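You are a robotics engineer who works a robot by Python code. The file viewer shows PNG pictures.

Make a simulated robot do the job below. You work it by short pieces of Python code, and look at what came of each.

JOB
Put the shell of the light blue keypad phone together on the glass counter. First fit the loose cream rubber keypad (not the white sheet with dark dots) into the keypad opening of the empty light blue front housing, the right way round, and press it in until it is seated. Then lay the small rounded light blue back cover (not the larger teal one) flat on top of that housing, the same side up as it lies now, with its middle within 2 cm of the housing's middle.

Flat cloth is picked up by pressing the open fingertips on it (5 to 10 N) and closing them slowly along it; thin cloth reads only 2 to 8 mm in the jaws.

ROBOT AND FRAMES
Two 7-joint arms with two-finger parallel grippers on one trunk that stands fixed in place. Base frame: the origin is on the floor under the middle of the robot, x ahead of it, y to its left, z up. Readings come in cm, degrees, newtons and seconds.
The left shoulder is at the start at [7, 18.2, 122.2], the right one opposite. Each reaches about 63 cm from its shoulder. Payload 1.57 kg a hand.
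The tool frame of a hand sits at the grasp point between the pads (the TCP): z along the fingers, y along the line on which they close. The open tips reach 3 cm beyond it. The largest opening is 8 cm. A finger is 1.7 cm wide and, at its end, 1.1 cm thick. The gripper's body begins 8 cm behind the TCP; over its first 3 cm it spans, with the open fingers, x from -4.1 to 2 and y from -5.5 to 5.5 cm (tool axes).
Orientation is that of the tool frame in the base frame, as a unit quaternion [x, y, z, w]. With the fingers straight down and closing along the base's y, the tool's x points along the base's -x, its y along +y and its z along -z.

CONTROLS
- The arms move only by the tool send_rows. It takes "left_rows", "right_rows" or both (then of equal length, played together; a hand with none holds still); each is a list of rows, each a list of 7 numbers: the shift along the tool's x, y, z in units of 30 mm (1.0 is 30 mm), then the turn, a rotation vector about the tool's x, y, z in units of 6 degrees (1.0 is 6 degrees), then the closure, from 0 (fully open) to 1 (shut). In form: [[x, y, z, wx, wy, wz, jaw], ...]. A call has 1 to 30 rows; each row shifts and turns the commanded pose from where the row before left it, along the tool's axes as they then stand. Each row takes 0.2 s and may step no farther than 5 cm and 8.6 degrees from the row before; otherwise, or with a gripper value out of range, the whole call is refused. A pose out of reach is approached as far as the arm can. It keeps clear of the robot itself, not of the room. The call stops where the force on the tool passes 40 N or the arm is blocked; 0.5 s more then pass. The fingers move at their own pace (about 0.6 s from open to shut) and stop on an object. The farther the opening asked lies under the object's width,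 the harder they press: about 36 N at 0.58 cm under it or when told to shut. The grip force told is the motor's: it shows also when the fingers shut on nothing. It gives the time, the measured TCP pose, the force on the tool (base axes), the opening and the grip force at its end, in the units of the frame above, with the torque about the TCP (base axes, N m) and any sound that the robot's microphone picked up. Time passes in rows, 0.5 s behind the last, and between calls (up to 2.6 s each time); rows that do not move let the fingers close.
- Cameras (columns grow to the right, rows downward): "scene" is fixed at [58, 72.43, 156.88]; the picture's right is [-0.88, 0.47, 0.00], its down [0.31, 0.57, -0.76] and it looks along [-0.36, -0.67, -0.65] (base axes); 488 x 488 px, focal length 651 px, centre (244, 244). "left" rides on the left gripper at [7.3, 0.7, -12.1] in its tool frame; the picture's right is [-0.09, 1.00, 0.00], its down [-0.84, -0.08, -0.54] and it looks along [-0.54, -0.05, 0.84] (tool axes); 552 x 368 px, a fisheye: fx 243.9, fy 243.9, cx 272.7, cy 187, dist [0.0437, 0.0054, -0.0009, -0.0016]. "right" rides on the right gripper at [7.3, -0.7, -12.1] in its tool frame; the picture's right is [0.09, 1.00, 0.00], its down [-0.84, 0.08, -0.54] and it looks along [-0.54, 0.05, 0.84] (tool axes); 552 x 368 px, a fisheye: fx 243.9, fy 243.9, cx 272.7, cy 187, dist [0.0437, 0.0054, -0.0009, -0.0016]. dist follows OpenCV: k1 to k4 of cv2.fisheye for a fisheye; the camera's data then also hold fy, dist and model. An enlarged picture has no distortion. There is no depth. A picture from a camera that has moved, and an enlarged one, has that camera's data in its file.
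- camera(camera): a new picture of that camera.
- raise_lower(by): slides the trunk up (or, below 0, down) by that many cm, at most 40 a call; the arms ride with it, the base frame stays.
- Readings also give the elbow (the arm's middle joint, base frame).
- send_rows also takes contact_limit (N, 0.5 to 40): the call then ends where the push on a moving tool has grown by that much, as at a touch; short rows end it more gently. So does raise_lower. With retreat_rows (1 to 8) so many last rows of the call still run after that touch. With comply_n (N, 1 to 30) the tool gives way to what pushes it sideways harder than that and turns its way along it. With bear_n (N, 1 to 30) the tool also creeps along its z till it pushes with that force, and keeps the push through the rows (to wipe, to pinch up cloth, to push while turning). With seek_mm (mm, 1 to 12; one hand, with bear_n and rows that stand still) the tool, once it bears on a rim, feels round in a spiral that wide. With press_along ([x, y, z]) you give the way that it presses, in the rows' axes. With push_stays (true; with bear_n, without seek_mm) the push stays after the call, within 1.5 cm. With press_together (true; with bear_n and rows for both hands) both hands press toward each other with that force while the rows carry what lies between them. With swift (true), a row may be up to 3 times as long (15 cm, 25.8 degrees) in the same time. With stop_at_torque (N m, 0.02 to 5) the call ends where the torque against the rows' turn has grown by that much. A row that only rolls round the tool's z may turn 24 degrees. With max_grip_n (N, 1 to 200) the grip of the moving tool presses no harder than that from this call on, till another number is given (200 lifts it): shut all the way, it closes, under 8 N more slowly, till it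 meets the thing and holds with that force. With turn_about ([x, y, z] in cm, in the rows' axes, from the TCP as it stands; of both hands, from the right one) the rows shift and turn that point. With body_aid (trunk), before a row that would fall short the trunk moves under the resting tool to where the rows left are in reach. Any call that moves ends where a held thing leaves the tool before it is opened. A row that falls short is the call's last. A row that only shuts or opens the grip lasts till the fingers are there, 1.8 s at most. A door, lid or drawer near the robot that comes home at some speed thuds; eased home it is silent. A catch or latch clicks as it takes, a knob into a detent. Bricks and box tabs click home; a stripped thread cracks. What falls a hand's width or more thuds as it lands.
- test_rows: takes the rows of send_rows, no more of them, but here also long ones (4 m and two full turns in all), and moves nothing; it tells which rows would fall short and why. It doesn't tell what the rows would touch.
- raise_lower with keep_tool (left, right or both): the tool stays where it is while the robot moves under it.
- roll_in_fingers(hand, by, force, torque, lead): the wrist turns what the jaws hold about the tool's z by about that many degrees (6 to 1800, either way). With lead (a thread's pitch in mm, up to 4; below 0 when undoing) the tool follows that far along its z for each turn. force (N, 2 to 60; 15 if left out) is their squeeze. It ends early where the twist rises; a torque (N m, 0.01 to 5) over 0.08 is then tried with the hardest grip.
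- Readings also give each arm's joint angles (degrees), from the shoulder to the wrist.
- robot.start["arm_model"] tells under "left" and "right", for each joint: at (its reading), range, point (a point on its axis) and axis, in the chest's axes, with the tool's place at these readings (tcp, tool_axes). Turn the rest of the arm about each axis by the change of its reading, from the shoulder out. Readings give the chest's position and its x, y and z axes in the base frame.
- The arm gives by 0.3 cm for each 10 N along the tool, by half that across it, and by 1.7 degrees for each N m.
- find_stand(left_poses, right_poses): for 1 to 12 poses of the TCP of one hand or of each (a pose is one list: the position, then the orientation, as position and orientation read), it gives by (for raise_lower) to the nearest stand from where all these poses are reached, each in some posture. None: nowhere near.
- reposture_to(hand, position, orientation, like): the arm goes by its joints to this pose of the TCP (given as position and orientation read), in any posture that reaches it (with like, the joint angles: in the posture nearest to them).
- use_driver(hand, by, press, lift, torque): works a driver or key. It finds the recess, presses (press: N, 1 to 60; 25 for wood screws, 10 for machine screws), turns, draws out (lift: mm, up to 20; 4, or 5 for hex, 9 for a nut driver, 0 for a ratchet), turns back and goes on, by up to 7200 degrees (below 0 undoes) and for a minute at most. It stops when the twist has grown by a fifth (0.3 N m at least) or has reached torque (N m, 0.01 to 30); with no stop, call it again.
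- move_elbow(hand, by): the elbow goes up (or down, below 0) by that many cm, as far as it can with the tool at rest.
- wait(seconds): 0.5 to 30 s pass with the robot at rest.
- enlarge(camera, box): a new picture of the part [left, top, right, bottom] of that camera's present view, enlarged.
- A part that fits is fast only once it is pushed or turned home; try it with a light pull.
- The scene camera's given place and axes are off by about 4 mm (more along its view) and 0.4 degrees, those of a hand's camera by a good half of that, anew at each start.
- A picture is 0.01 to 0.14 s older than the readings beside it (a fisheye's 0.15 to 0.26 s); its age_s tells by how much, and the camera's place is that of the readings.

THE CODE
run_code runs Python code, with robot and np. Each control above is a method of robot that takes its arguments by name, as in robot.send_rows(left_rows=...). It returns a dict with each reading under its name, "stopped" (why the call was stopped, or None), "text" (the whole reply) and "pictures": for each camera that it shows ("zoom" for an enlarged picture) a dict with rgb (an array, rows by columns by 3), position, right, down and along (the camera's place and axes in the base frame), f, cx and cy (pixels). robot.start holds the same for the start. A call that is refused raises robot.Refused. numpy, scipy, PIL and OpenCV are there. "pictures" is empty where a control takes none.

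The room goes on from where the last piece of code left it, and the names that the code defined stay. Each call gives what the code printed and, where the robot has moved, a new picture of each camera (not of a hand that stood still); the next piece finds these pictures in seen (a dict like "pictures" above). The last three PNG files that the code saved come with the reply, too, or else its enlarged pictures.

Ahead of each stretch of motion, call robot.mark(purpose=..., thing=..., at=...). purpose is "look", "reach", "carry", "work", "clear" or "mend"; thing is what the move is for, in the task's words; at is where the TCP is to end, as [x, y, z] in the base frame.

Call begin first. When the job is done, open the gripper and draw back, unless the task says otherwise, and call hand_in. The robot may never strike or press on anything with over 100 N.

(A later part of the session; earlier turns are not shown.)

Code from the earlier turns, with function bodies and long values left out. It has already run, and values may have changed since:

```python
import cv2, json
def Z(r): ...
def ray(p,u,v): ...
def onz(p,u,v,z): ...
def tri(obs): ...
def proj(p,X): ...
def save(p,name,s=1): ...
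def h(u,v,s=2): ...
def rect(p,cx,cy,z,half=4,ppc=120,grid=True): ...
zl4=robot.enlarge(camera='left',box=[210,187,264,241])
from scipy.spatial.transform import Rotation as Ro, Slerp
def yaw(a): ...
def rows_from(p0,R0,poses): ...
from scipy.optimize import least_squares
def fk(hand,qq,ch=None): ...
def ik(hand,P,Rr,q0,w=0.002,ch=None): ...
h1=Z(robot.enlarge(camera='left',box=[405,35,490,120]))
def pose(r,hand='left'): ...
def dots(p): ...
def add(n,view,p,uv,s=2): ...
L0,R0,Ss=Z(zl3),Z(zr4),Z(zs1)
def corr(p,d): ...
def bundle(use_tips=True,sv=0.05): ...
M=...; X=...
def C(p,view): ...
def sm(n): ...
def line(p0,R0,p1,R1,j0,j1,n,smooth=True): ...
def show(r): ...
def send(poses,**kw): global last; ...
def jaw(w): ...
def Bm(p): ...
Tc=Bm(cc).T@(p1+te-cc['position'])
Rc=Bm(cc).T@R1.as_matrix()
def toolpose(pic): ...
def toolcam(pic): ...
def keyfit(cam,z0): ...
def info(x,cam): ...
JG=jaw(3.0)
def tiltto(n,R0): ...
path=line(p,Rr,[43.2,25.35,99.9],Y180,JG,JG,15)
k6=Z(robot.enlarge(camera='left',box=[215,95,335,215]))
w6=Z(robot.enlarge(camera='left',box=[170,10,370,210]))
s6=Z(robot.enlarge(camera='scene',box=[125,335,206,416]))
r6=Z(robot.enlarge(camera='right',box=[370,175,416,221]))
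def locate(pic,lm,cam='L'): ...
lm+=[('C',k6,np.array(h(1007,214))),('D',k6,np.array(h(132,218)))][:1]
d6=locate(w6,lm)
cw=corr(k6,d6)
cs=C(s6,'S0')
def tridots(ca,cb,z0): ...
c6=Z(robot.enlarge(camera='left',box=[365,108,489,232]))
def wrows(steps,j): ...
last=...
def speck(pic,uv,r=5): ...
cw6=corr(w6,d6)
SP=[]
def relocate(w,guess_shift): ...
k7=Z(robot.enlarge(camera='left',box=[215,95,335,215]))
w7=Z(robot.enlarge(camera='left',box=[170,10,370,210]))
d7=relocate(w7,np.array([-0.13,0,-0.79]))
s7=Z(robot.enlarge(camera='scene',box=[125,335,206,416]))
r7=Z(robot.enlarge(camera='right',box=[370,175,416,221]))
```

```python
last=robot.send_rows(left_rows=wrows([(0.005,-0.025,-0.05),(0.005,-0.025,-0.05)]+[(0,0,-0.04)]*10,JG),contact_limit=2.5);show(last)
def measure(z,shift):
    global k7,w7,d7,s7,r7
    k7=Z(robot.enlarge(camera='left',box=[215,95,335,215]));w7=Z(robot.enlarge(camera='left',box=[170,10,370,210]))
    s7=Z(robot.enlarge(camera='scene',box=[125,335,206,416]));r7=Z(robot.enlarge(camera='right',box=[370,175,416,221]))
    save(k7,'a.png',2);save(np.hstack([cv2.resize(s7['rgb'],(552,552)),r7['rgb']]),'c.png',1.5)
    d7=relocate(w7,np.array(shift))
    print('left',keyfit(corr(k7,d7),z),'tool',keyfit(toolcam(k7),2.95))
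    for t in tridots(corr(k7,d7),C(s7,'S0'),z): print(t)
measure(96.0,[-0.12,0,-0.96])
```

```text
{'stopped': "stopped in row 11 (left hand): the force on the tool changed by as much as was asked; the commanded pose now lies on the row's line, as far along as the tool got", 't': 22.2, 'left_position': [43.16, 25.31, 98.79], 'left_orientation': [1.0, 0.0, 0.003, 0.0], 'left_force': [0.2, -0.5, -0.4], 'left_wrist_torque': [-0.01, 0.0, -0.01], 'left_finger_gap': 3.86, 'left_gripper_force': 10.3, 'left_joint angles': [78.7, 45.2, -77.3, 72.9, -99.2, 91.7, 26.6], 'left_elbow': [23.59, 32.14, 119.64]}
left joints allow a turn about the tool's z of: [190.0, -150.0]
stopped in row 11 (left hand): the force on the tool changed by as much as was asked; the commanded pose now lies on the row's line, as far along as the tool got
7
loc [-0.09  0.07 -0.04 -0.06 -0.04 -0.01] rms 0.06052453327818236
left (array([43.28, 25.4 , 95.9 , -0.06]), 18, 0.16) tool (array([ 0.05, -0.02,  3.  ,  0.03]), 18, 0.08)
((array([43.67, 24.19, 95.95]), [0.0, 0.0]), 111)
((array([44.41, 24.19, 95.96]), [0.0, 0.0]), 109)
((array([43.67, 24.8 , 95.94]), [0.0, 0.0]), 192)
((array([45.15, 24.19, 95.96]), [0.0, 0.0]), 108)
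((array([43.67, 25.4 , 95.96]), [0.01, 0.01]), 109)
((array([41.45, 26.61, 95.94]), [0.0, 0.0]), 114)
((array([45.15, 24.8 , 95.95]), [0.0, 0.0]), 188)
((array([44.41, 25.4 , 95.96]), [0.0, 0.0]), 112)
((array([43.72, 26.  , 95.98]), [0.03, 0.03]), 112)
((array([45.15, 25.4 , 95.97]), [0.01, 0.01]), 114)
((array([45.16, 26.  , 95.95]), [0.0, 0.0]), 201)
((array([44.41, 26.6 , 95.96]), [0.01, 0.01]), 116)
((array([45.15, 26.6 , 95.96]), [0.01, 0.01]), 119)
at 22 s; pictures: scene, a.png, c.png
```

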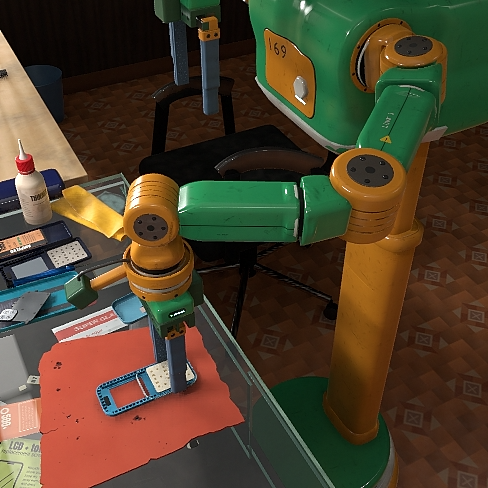

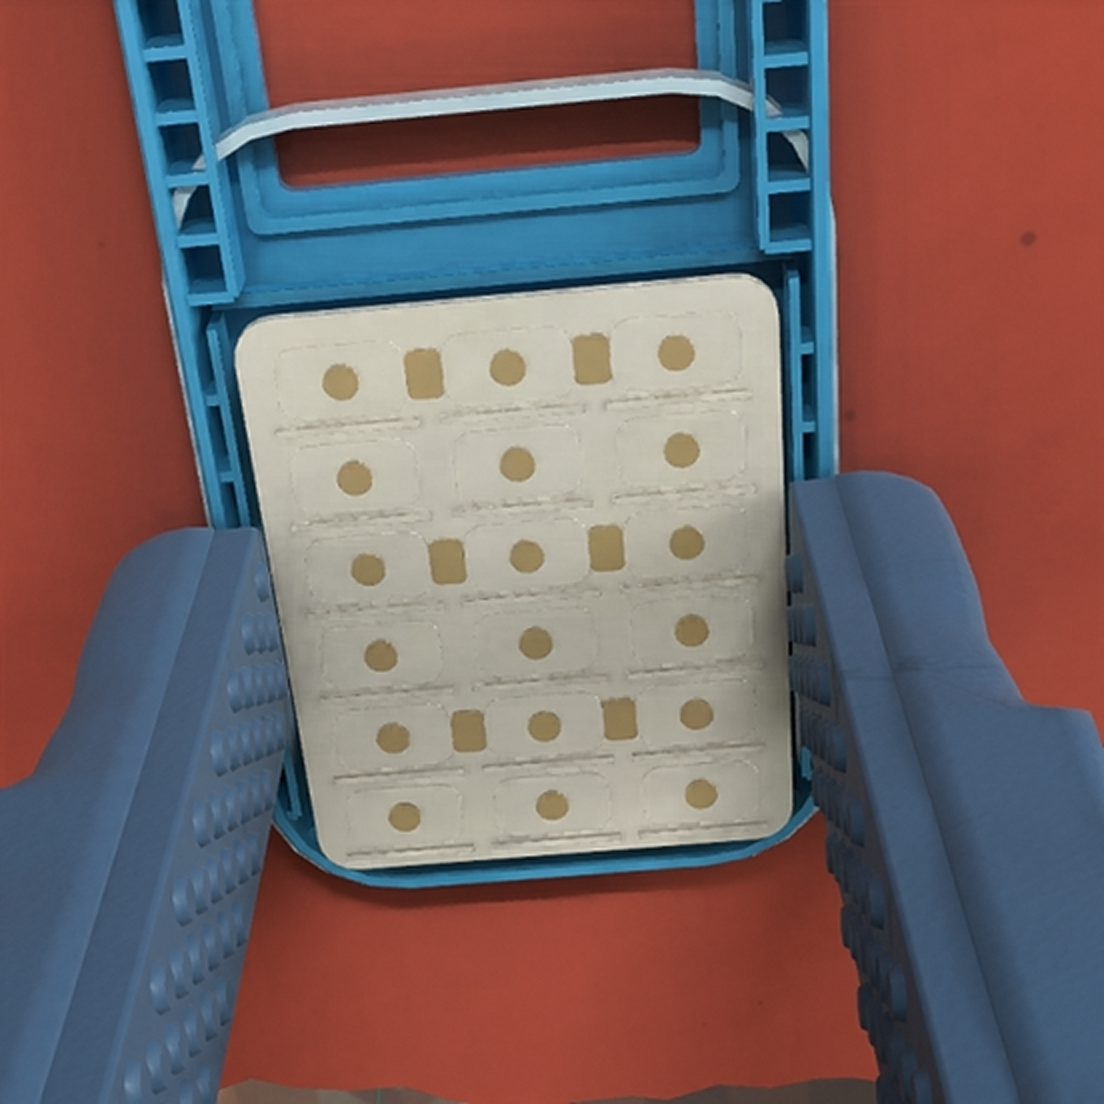

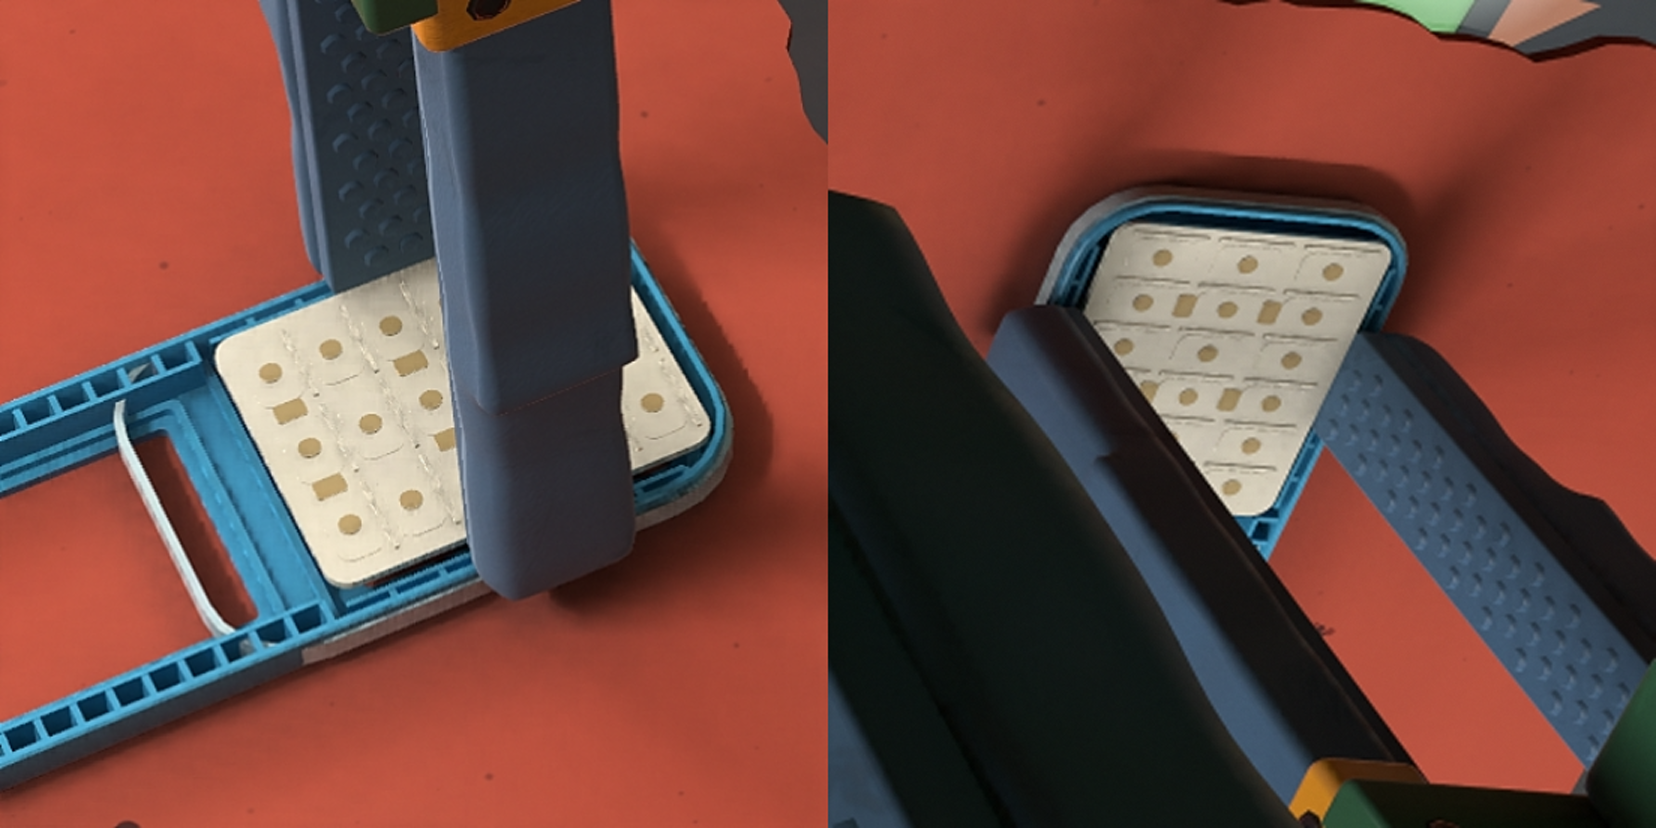

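```python
def shift(a,b,cx,cy,z,half=1.6):
    A=rect(a,cx,cy,z,half,100,False)[...,2].astype(np.float32);B=rect(b,cx,cy,z,half,100,False)[...,2].astype(np.float32)
    Wm=np.eye(2,3,dtype=np.float32);cc_,Wm=cv2.findTransformECC(A,B,Wm,cv2.MOTION_EUCLIDEAN)
    c=np.array([half*100]*2);d=Wm[:,:2]@c+Wm[:,2]-c
    return round(float(d[1])/100,3),round(float(d[0])/100,3),round(float(np.degrees(np.arcsin(Wm[1,0]))),2),round(cc_,3)
print(shift(cw6,corr(w7,d7),49,25.4,95.78,2.6))
save(rect(corr(k7,d7),43.4,25.4,95.88,3.1,170),'a.png')
save(np.hstack([rect(corr(k7,d7),45.6,24.2,95.55,1.3,250),rect(C(h1,'L1'),45.6,24.2,95.55,1.3,250)]),'b.png')
```

```text
(-0.034, 0.006, 0.02, 0.994)
at 22 s; pictures: a.png, b.png
```

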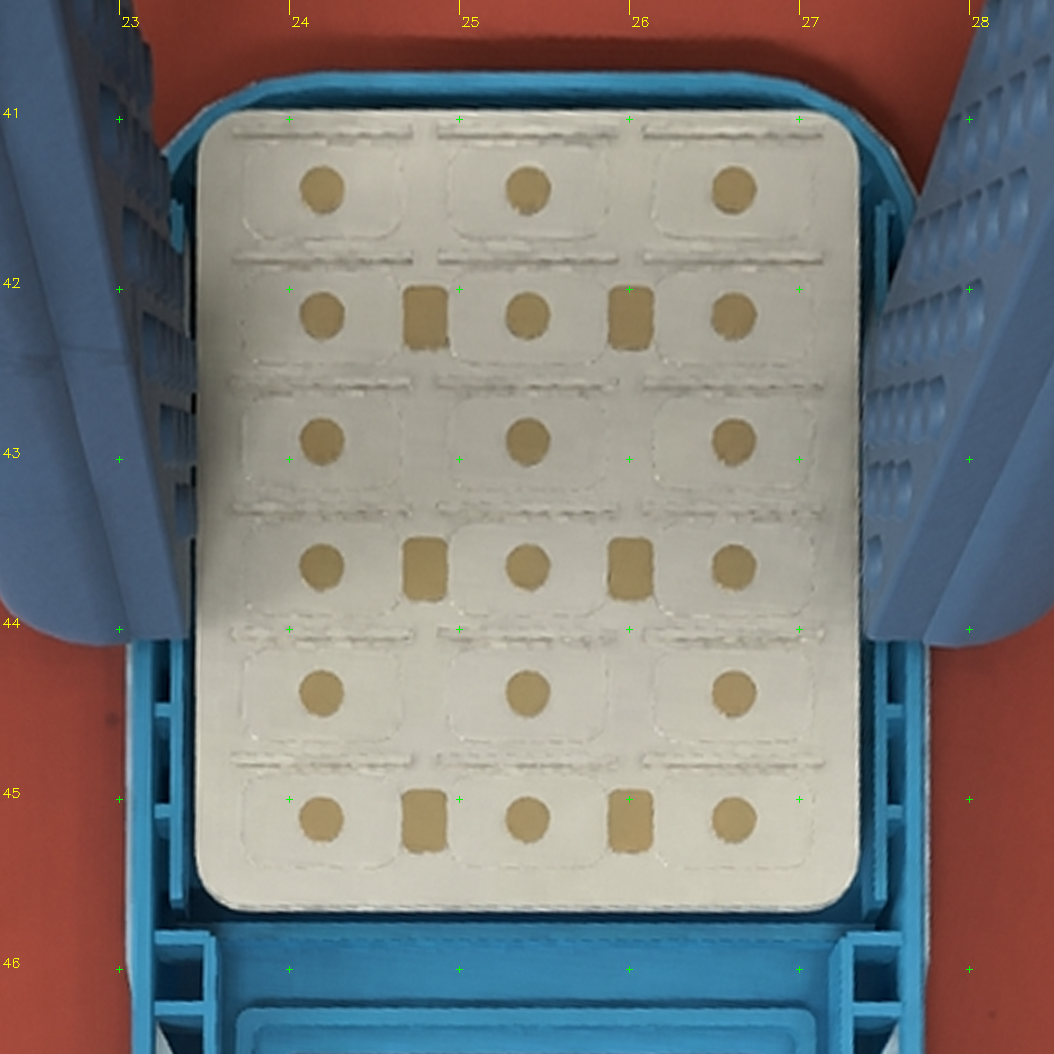

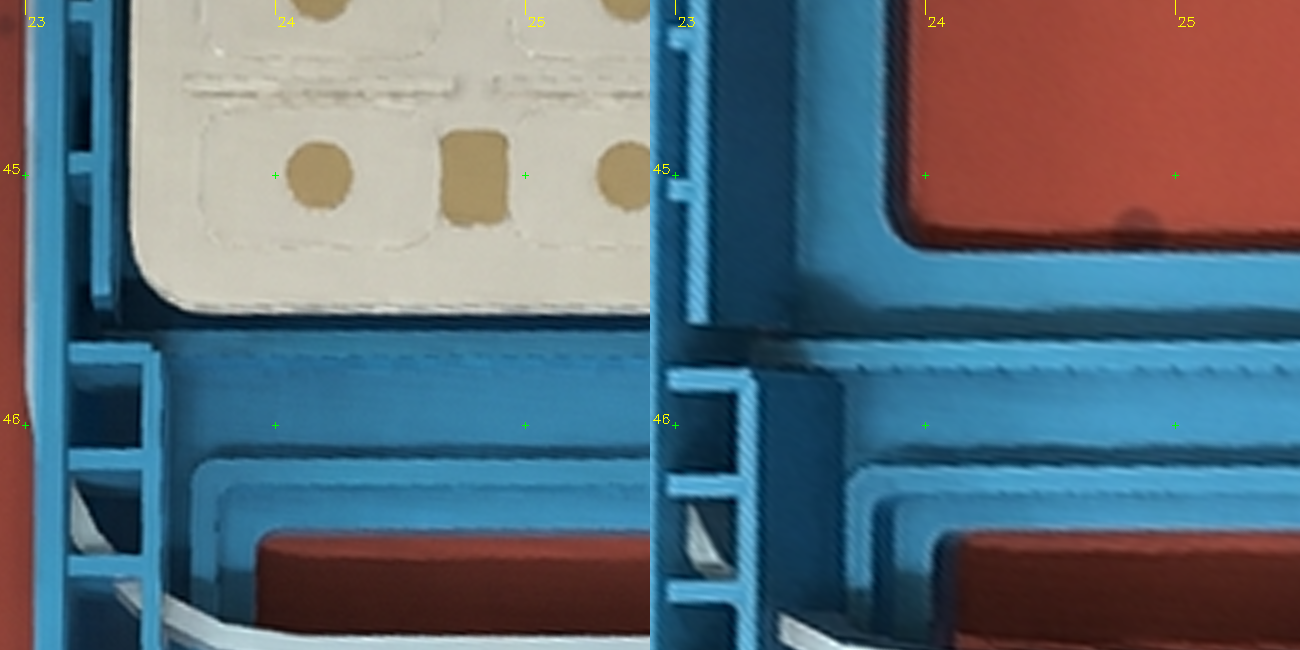

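```python
rows=wrows([(-0.01,0,0.03),(-0.025,0,0),(0,0,0),(0,0,0)],JG)+[[0,0,0,0,0,0,jaw(4.6)]]*2
last=robot.send_rows(left_rows=rows);show(last)
measure(95.6,[-0.15,0,-0.96])
print(shift(cw6,corr(w7,d7),49,25.4,95.78,2.6))
```

```text
{'stopped': None, 't': 23.6, 'left_position': [43.17, 25.32, 98.85], 'left_orientation': [1.0, 0.0, 0.002, 0.001], 'left_force': [-0.1, -1.2, 0.1], 'left_mean force': [0.02, -0.1, -0.02], 'left_wrist_torque': [0.02, 0.02, 0.01], 'left_finger_gap': 4.62, 'left_gripper_force': 0.1, 'left_joint angles': [78.7, 45.2, -77.3, 72.8, -99.1, 91.8, 26.5], 'left_elbow': [23.59, 32.14, 119.64]}
left joints allow a turn about the tool's z of: [190.0, -150.0]
7
loc [-0.06  0.11 -0.01 -0.05 -0.05 -0.01] rms 0.05294799495038635
left (array([43.38, 25.43, 95.61, -0.09]), 18, 0.1) tool (array([ 0.2 , -0.13,  3.33,  0.05]), 18, 0.06)
((array([43.04, 24.22, 95.65]), [0.01, 0.01]), 105)
((array([43.77, 24.22, 95.65]), [0.0, 0.0]), 109)
((array([44.51, 24.22, 95.65]), [0.0, 0.0]), 107)
((array([43.77, 24.82, 95.63]), [0.0, 0.0]), 187)
((array([45.25, 24.22, 95.65]), [0.01, 0.01]), 110)
((array([43.77, 25.42, 95.65]), [0.01, 0.01]), 110)
((array([41.55, 26.63, 95.65]), [0.0, 0.0]), 115)
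((array([45.25, 24.82, 95.63]), [0.0, 0.0]), 189)
((array([44.51, 25.42, 95.65]), [0.0, 0.0]), 114)
((array([43.77, 26.03, 95.63]), [0.0, 0.0]), 195)
((array([45.25, 25.42, 95.65]), [0.01, 0.01]), 113)
((array([43.79, 26.63, 95.66]), [0.01, 0.01]), 92)
((array([45.25, 26.03, 95.63]), [0.0, 0.0]), 199)
((array([44.51, 26.63, 95.65]), [0.0, 0.0]), 111)
((array([45.25, 26.63, 95.65]), [0.01, 0.01]), 117)
(-0.067, 0.01, -0.12, 0.994)
at 24 s; pictures: scene, left, a.png, c.png
```

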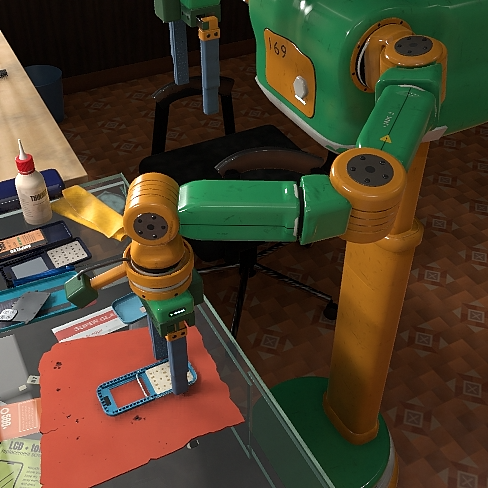

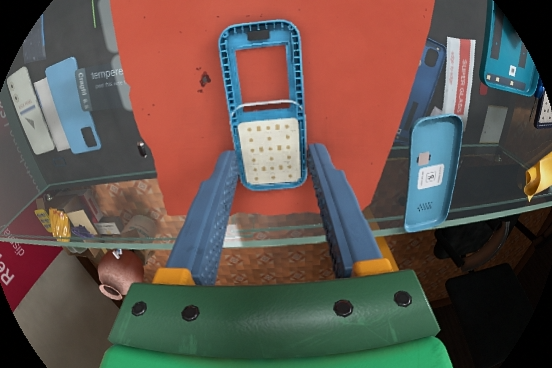

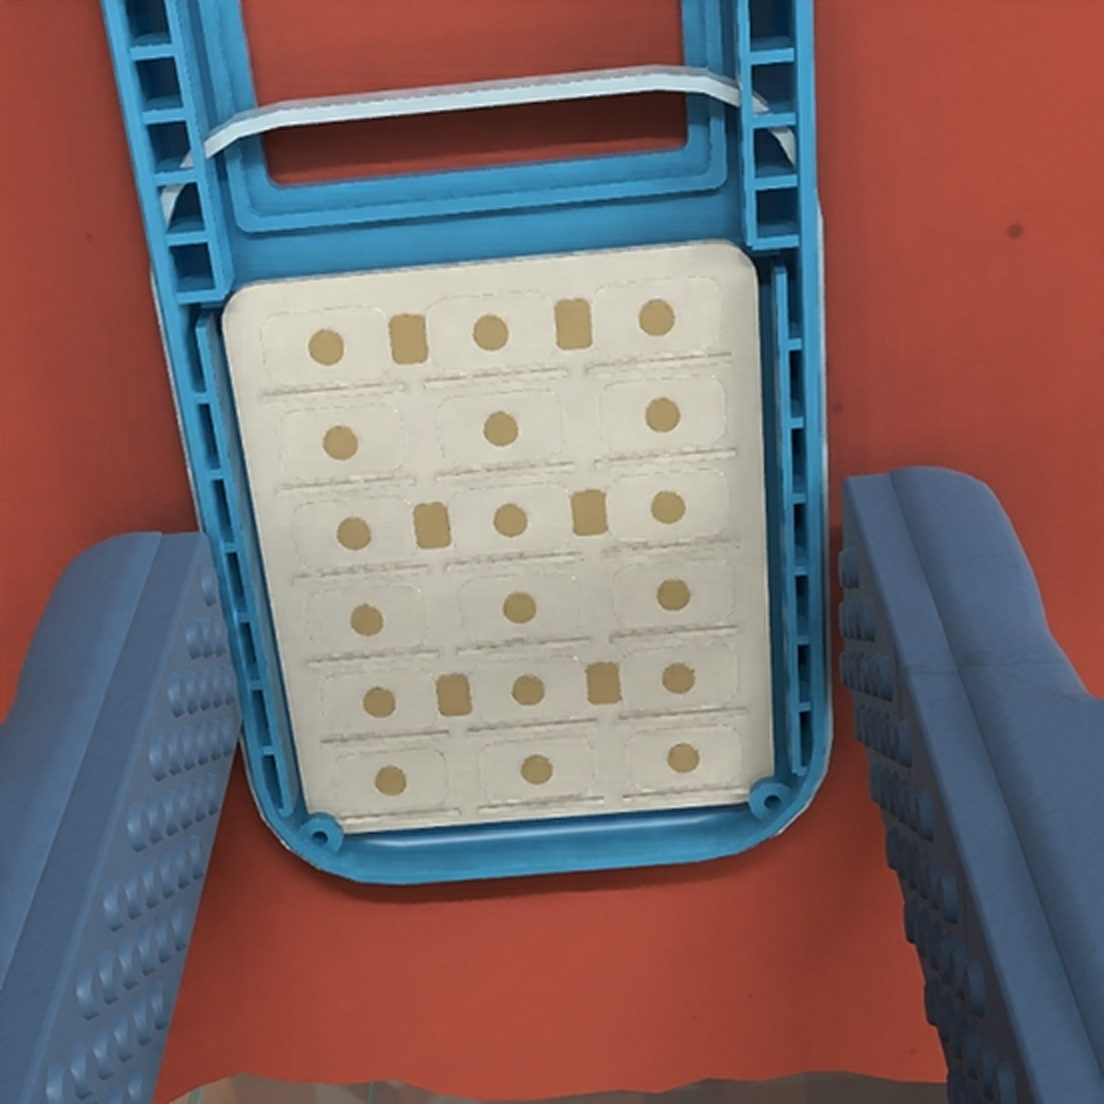

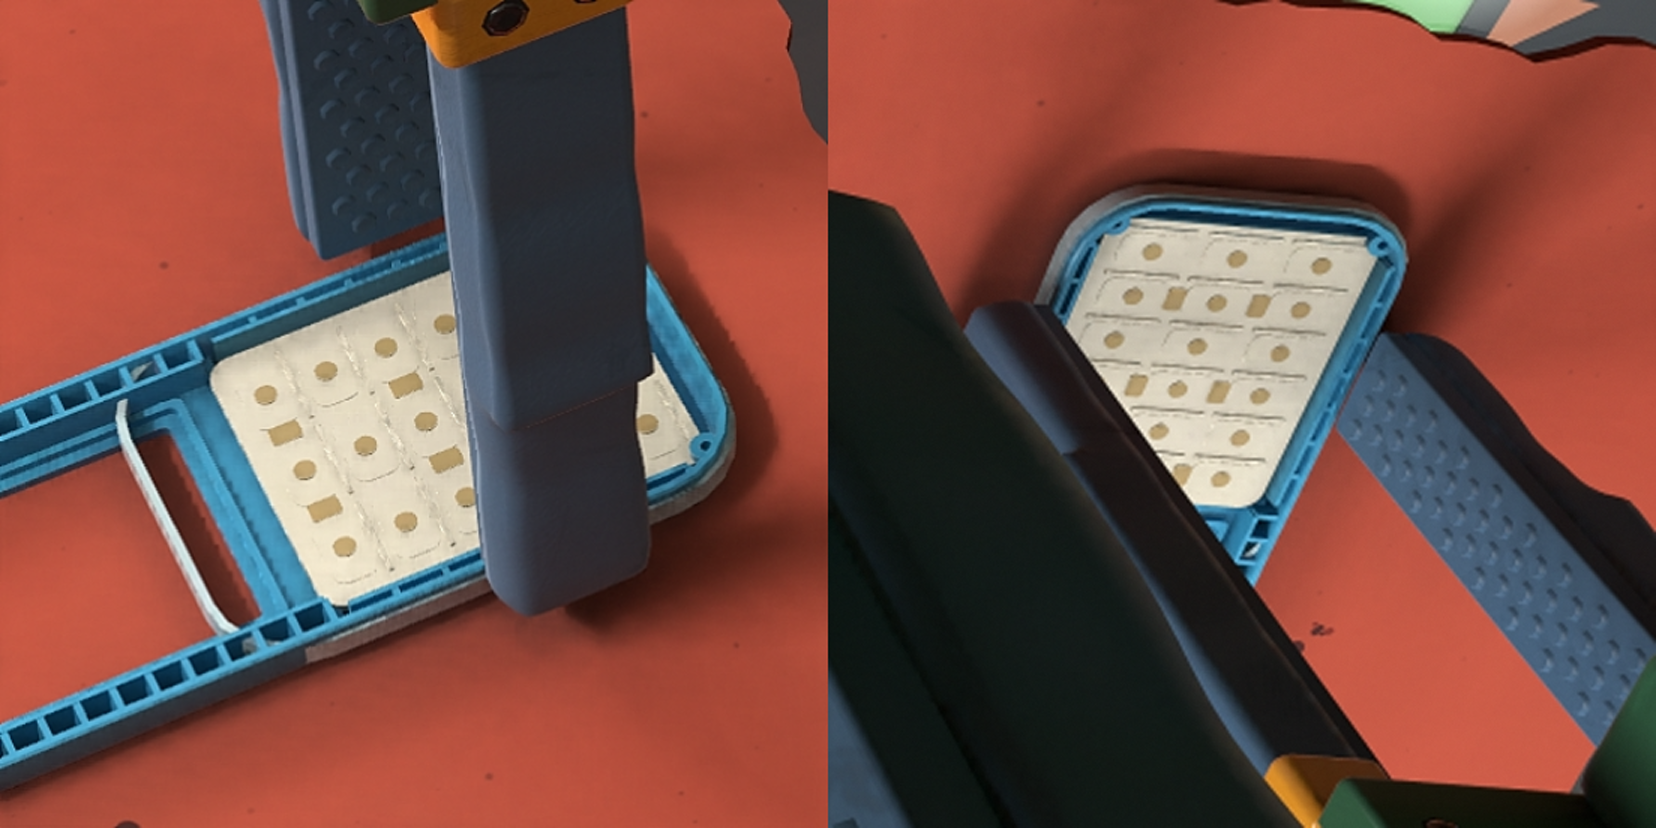

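```python
k_pre,s_pre,r_pre=k7,s7,r7
robot.mark(purpose='work',thing='cream rubber keypad (press it in)',at=[43.35,25.4,98.4])
Rr=pose(last)[1]
def wr(s,j): return [*map(float,Rr.inv().apply(s)/3),0,0,0,float(j)]
rows=[wr((0.03,0.02,0.25),jaw(4.6)),wr((0.06,0.03,0.15),jaw(4.6)),wr((0.06,0.03,0),jaw(2.5)),wr((0.05,0.02,0),jaw(1.3)),wr((0,0,-0.1),1),wr((0,0,-0.2),1),wr((0,0,-0.2),1),wr((0,0,-0.15),1)]+[wr((0,0,-0.08),1)]*14
last=robot.send_rows(left_rows=rows,contact_limit=18);show(last)
measure(95.55,[0.03,0.05,-1.35])
print(shift(cw6,corr(w7,d7),49,25.4,95.78,2.6))
```

```text
{'stopped': "stopped in row 19 (left hand): the force on the tool changed by as much as was asked; the commanded pose now lies on the row's line, as far along as the tool got", 't': 30.6, 'left_position': [43.49, 25.37, 98.5], 'left_orientation': [1.0, 0.002, 0.003, -0.001], 'left_force': [0.6, -0.4, 2.8], 'left_wrist_torque': [0.02, 0.0, -0.01], 'left_finger_gap': 0.0, 'left_gripper_force': 15.7, 'left_joint angles': [78.4, 44.3, -77.3, 70.8, -99.6, 91.2, 25.5], 'left_elbow': [23.78, 31.86, 119.39]}
left joints allow a turn about the tool's z of: [190.0, -150.0]
heard: snap
stopped in row 19 (left hand): the force on the tool changed by as much as was asked; the commanded pose now lies on the row's line, as far along as the tool got
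7
loc [-0.21  0.12 -0.02 -0.08 -0.02 -0.06] rms 0.0609287932697314
left (array([44.88, 25.41, 95.5 ,  0.16]), 8, 0.14) tool (array([ 2.85,  0.05,  3.12, -0.02]), 6, 0.05)
((array([44.53, 24.2 , 95.54]), [0.0, 0.0]), 114)
((array([45.27, 24.2 , 95.54]), [0.0, 0.0]), 108)
((array([45.27, 24.8 , 95.52]), [0.0, 0.0]), 189)
((array([44.53, 25.4 , 95.54]), [0.0, 0.0]), 112)
((array([45.26, 25.4 , 95.53]), [0.0, 0.0]), 112)
((array([45.27, 26.01, 95.52]), [0.0, 0.0]), 199)
((array([44.52, 26.61, 95.53]), [0.0, 0.0]), 114)
((array([45.26, 26.61, 95.54]), [0.0, 0.0]), 112)
(-0.014, 0.011, -0.11, 0.993)
at 31 s; pictures: scene, left, a.png, c.png
```

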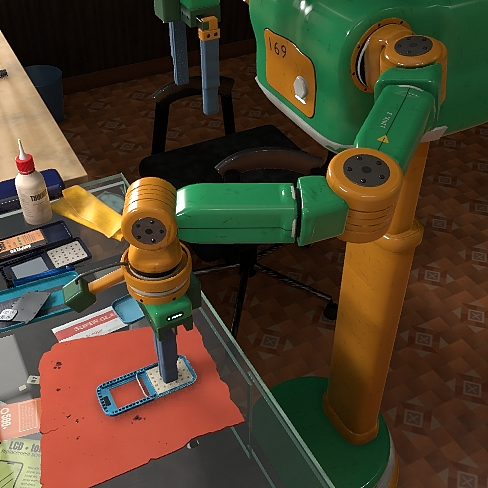

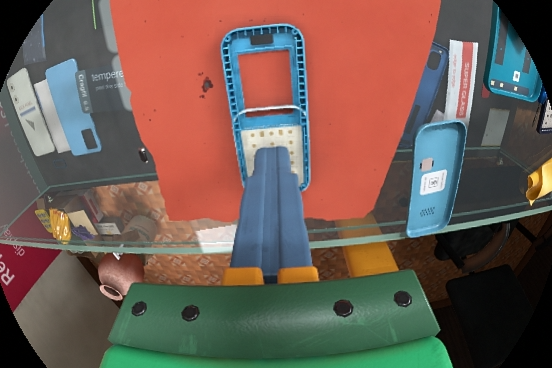

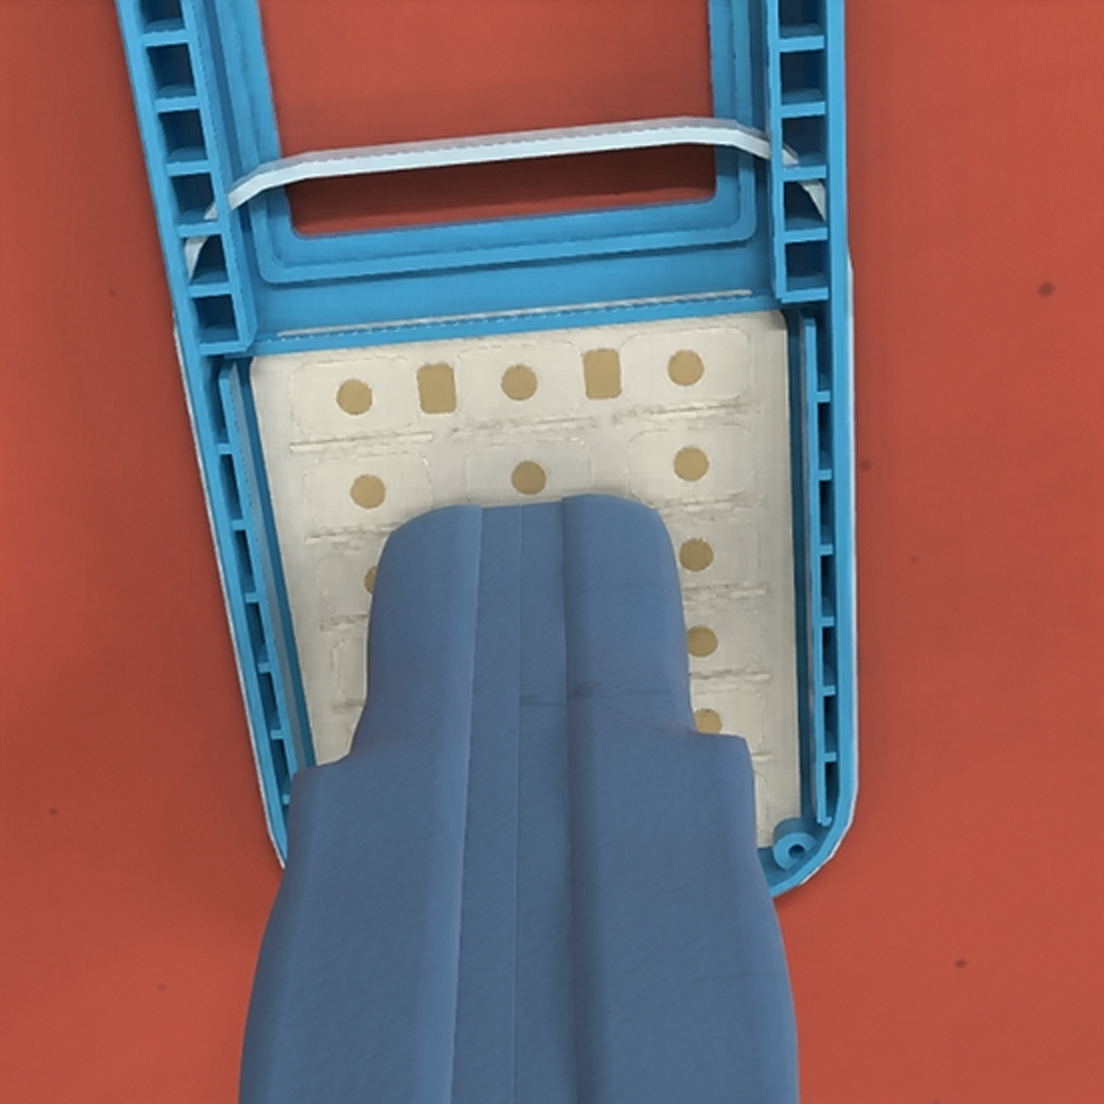

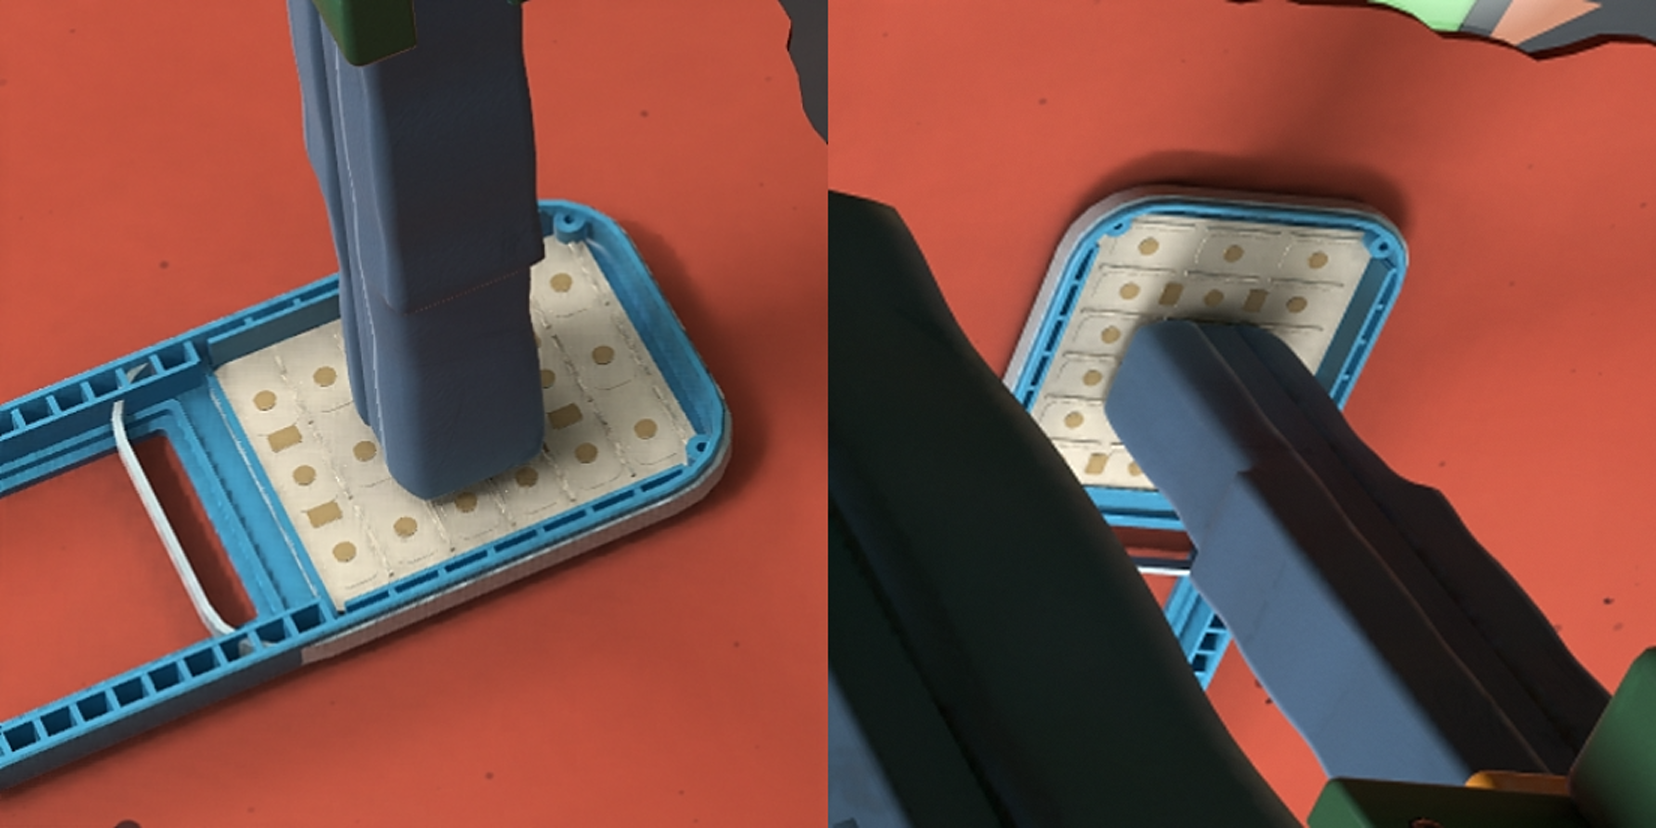

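```python
def truetool(pic,d):
    c=corr(pic,d);return c['position']+Bm(c)@Tc,Ro.from_matrix(Bm(c)@Rc)
pt,Rt=truetool(k7,d7);p,Rr=pose(last);print(pt,p)
def arc(p0,R0,p1,R1,hgt,j0,j1,n):
    p1=np.array(p1,float);out=[];dv=(R1*R0.inv()).as_rotvec()
    a=p0+[0,0,hgt];b=p1+[0,0,hgt]
    for s in sm(n):
        P=(1-s)**3*p0+3*s*(1-s)**2*a+3*s*s*(1-s)*b+s**3*p1
        u=s*s*(3-2*s)
        out.append((P,Ro.from_rotvec(dv*u)*R0,j0+(j1-j0)*float(np.clip((s-0.1)/0.45,0,1))))
    return out
tg=p+np.array([40.28-pt[0],12.52-pt[1],-0.18])
path=arc(p,Rr,tg,yaw(188.2),5.5,1,jaw(6.1),16)
print(np.array([a for a,b,c in path]))
t=robot.test_rows(left_rows=rows_from(p,Rr,path))['text'];print(t)
if 'every row' in t:
    robot.mark(purpose='reach',thing='small rounded light blue back cover',at=tg.round(1).tolist())
    send(path)
    c8=Z(robot.enlarge(camera='left',box=[175,55,375,255]));save(c8,'a.png',2)
    s8=Z(robot.enlarge(camera='scene',box=[90,335,205,440]));save(s8,'b.png',2)
    save(Z(robot.enlarge(camera='scene',box=[105,253,200,348])),'c.png',2)
```

```text
[43.5  25.45 98.62] [43.49 25.37 98.5 ]
[[ 43.49  25.37  98.68]
 [ 43.47  25.3   99.18]
 [ 43.41  25.06  99.88]
 [ 43.28  24.52 100.66]
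 [ 43.05  23.61 101.41]
 [ 42.73  22.31 102.03]
 [ 42.33  20.69 102.42]
 [ 41.88  18.91 102.53]
 [ 41.43  17.12 102.37]
 [ 41.03  15.51 101.93]
 [ 40.71  14.21 101.28]
 [ 40.48  13.29 100.51]
 [ 40.35  12.75  99.71]
 [ 40.29  12.51  99.  ]
 [ 40.27  12.45  98.5 ]
 [ 40.27  12.44  98.32]]
every row is in reach
{'stopped': None, 't': 34.6, 'left_position': [40.03, 12.51, 98.26], 'left_orientation': [0.998, 0.069, -0.003, 0.0], 'left_force': [-0.1, -0.5, -0.3], 'left_wrist_torque': [0.0, 0.01, -0.01], 'left_finger_gap': 6.09, 'left_gripper_force': 0.0, 'left_joint angles': [77.0, 31.1, -78.6, 87.4, -101.2, 94.2, 62.7], 'left_elbow': [26.31, 27.68, 118.59]}
left joints allow a turn about the tool's z of: [230.0, -110.0]
at 35 s; pictures: scene, left, a.png, b.png, c.png
```

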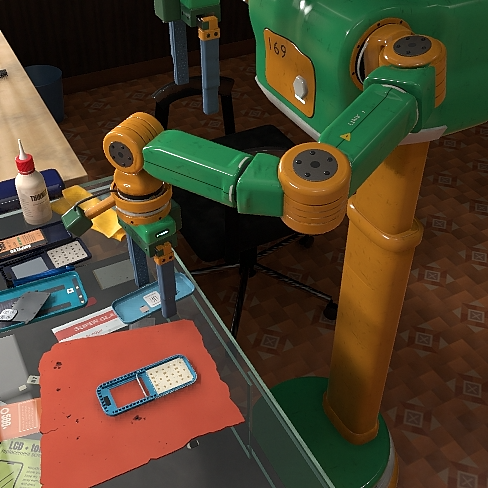

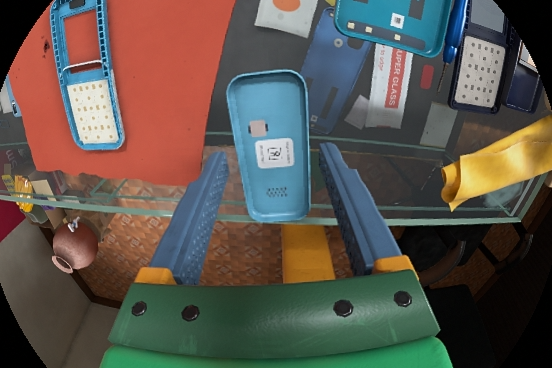

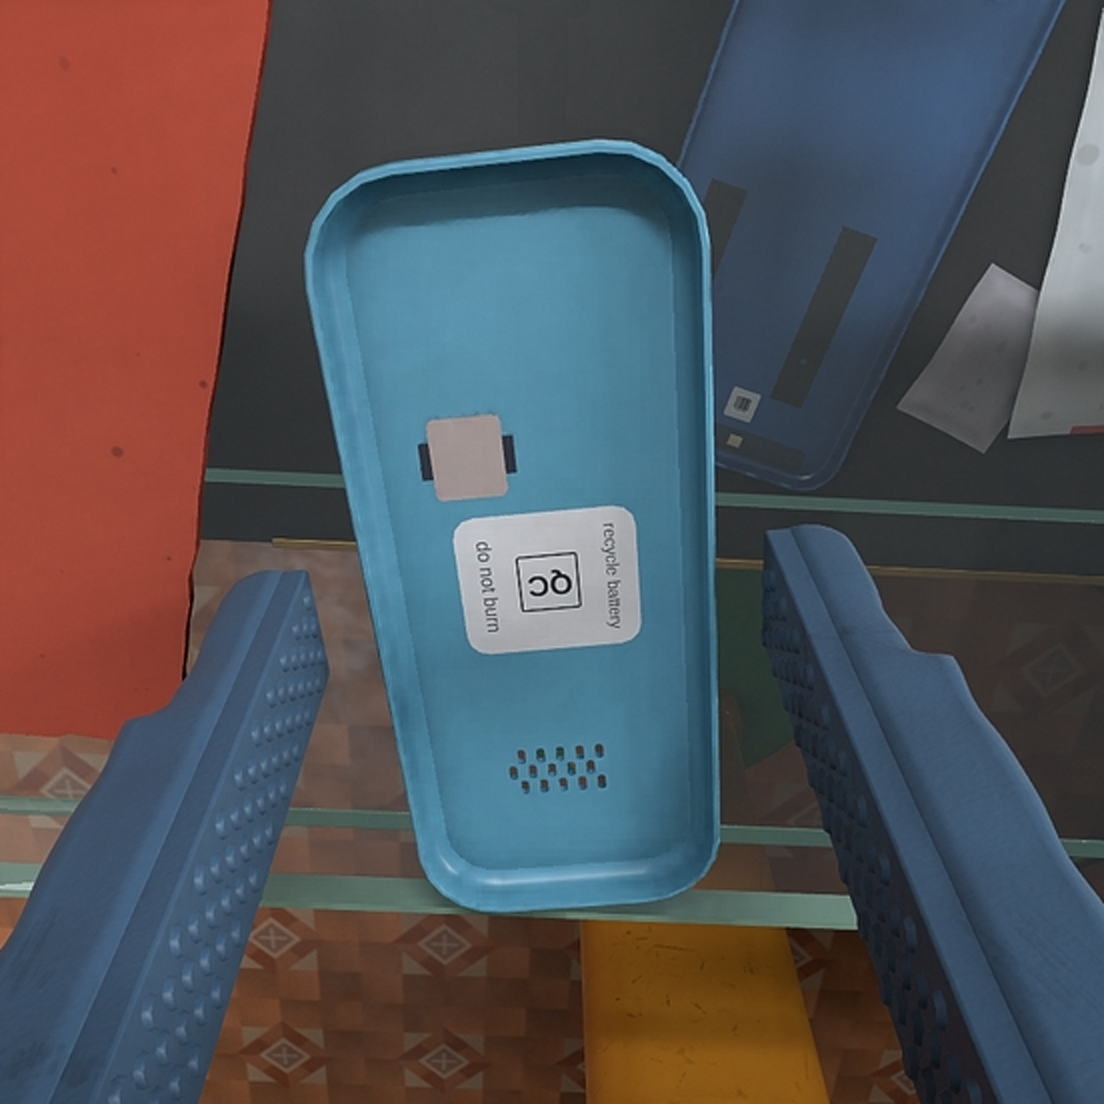

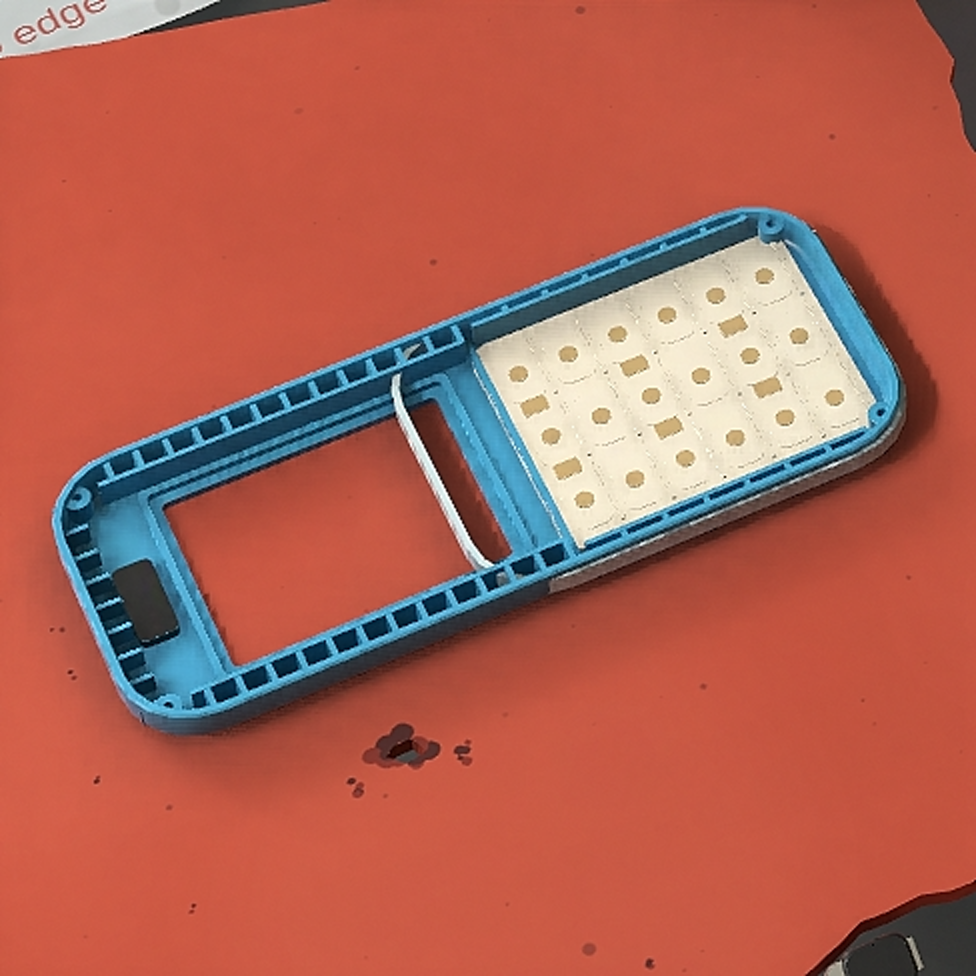

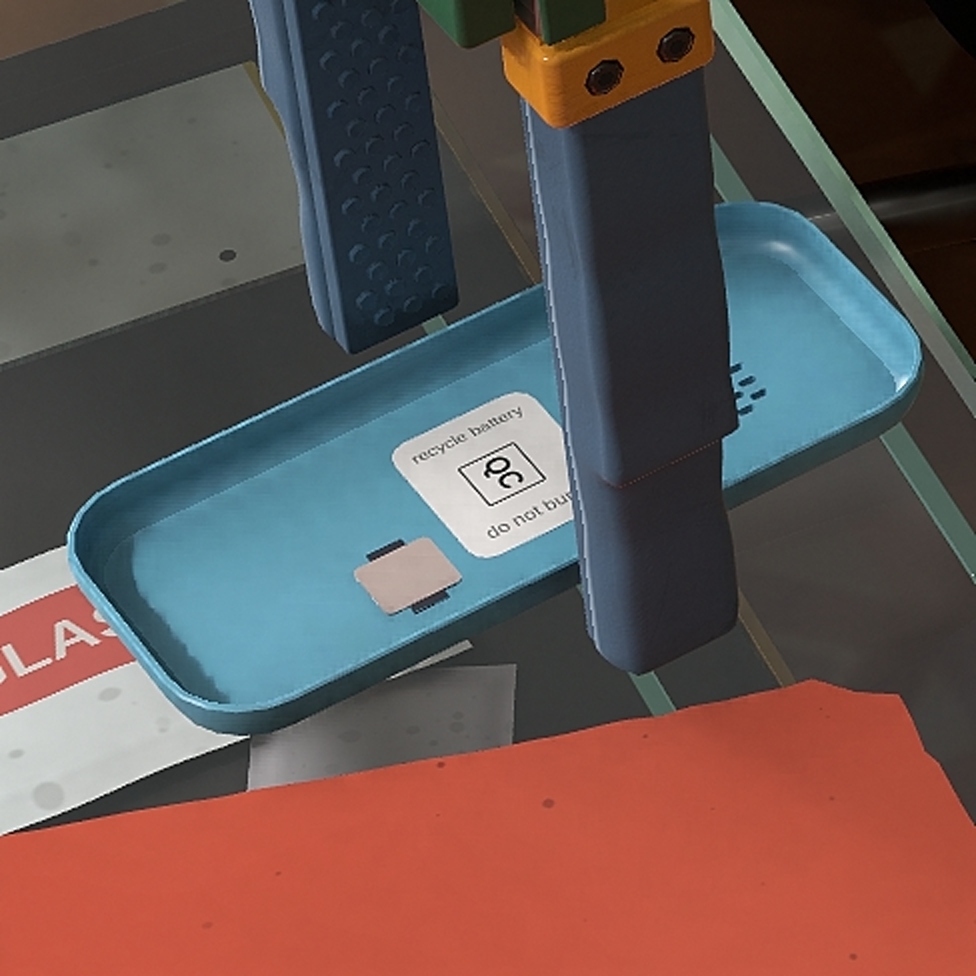

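```python
print('keypad dots if z=95.54',[onz(C(s8,'S0'),*c,95.54)[:2].round(2).tolist() for c,a in dots(s8)][:12])
JC=jaw(3.6)
last=robot.send_rows(left_rows=[[0,0,0,0,0,0,jaw(w)] for w in (5.2,4.4,3.6,3.6)],max_grip_n=10);show(last)
c9=Z(robot.enlarge(camera='left',box=[175,55,375,255]));save(c9,'a.png',2)
lm=[(n,c8,np.array(h(*uv))) for n,uv in dict(c0=(602,781),c1=(599,750),c2=(581,607),c3=(576,552)).items()]
d8=locate(c8,lm);pt8,Rt8=truetool(c8,d8);print(pt8,Rt8.as_euler('xyz',degrees=True))
save(rect(corr(c9,d8),40.3,12.5,95.77,6.2,80),'b.png')
```

```text
keypad dots if z=95.54 [[41.55, 24.18], [42.29, 24.19], [43.03, 24.19], [42.29, 24.8], [43.78, 24.19], [41.54, 25.39], [44.51, 24.19], [42.29, 25.39], [43.77, 24.8], [45.24, 24.18], [43.03, 25.4], [42.29, 26.01]]
{'stopped': None, 't': 36.7, 'left_position': [40.09, 12.53, 98.22], 'left_orientation': [0.998, 0.069, 0.0, 0.003], 'left_force': [-0.1, -0.2, 0.2], 'left_mean force': [-0.06, -0.13, 0.45], 'left_wrist_torque': [0.0, -0.07, -0.04], 'left_finger_gap': 4.63, 'left_gripper_force': 9.5, 'left_joint angles': [76.8, 31.6, -78.5, 87.8, -101.3, 93.8, 62.6], 'left_elbow': [26.52, 27.55, 118.35]}
left joints allow a turn about the tool's z of: [230.0, -110.0]
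loc [ 0.11  0.04  0.03 -0.01  0.02  0.02] rms 0.3306926931349399
[39.98 12.49 98.35] [-179.95    0.54    7.94]
at 37 s; pictures: scene, left, a.png, b.png
```

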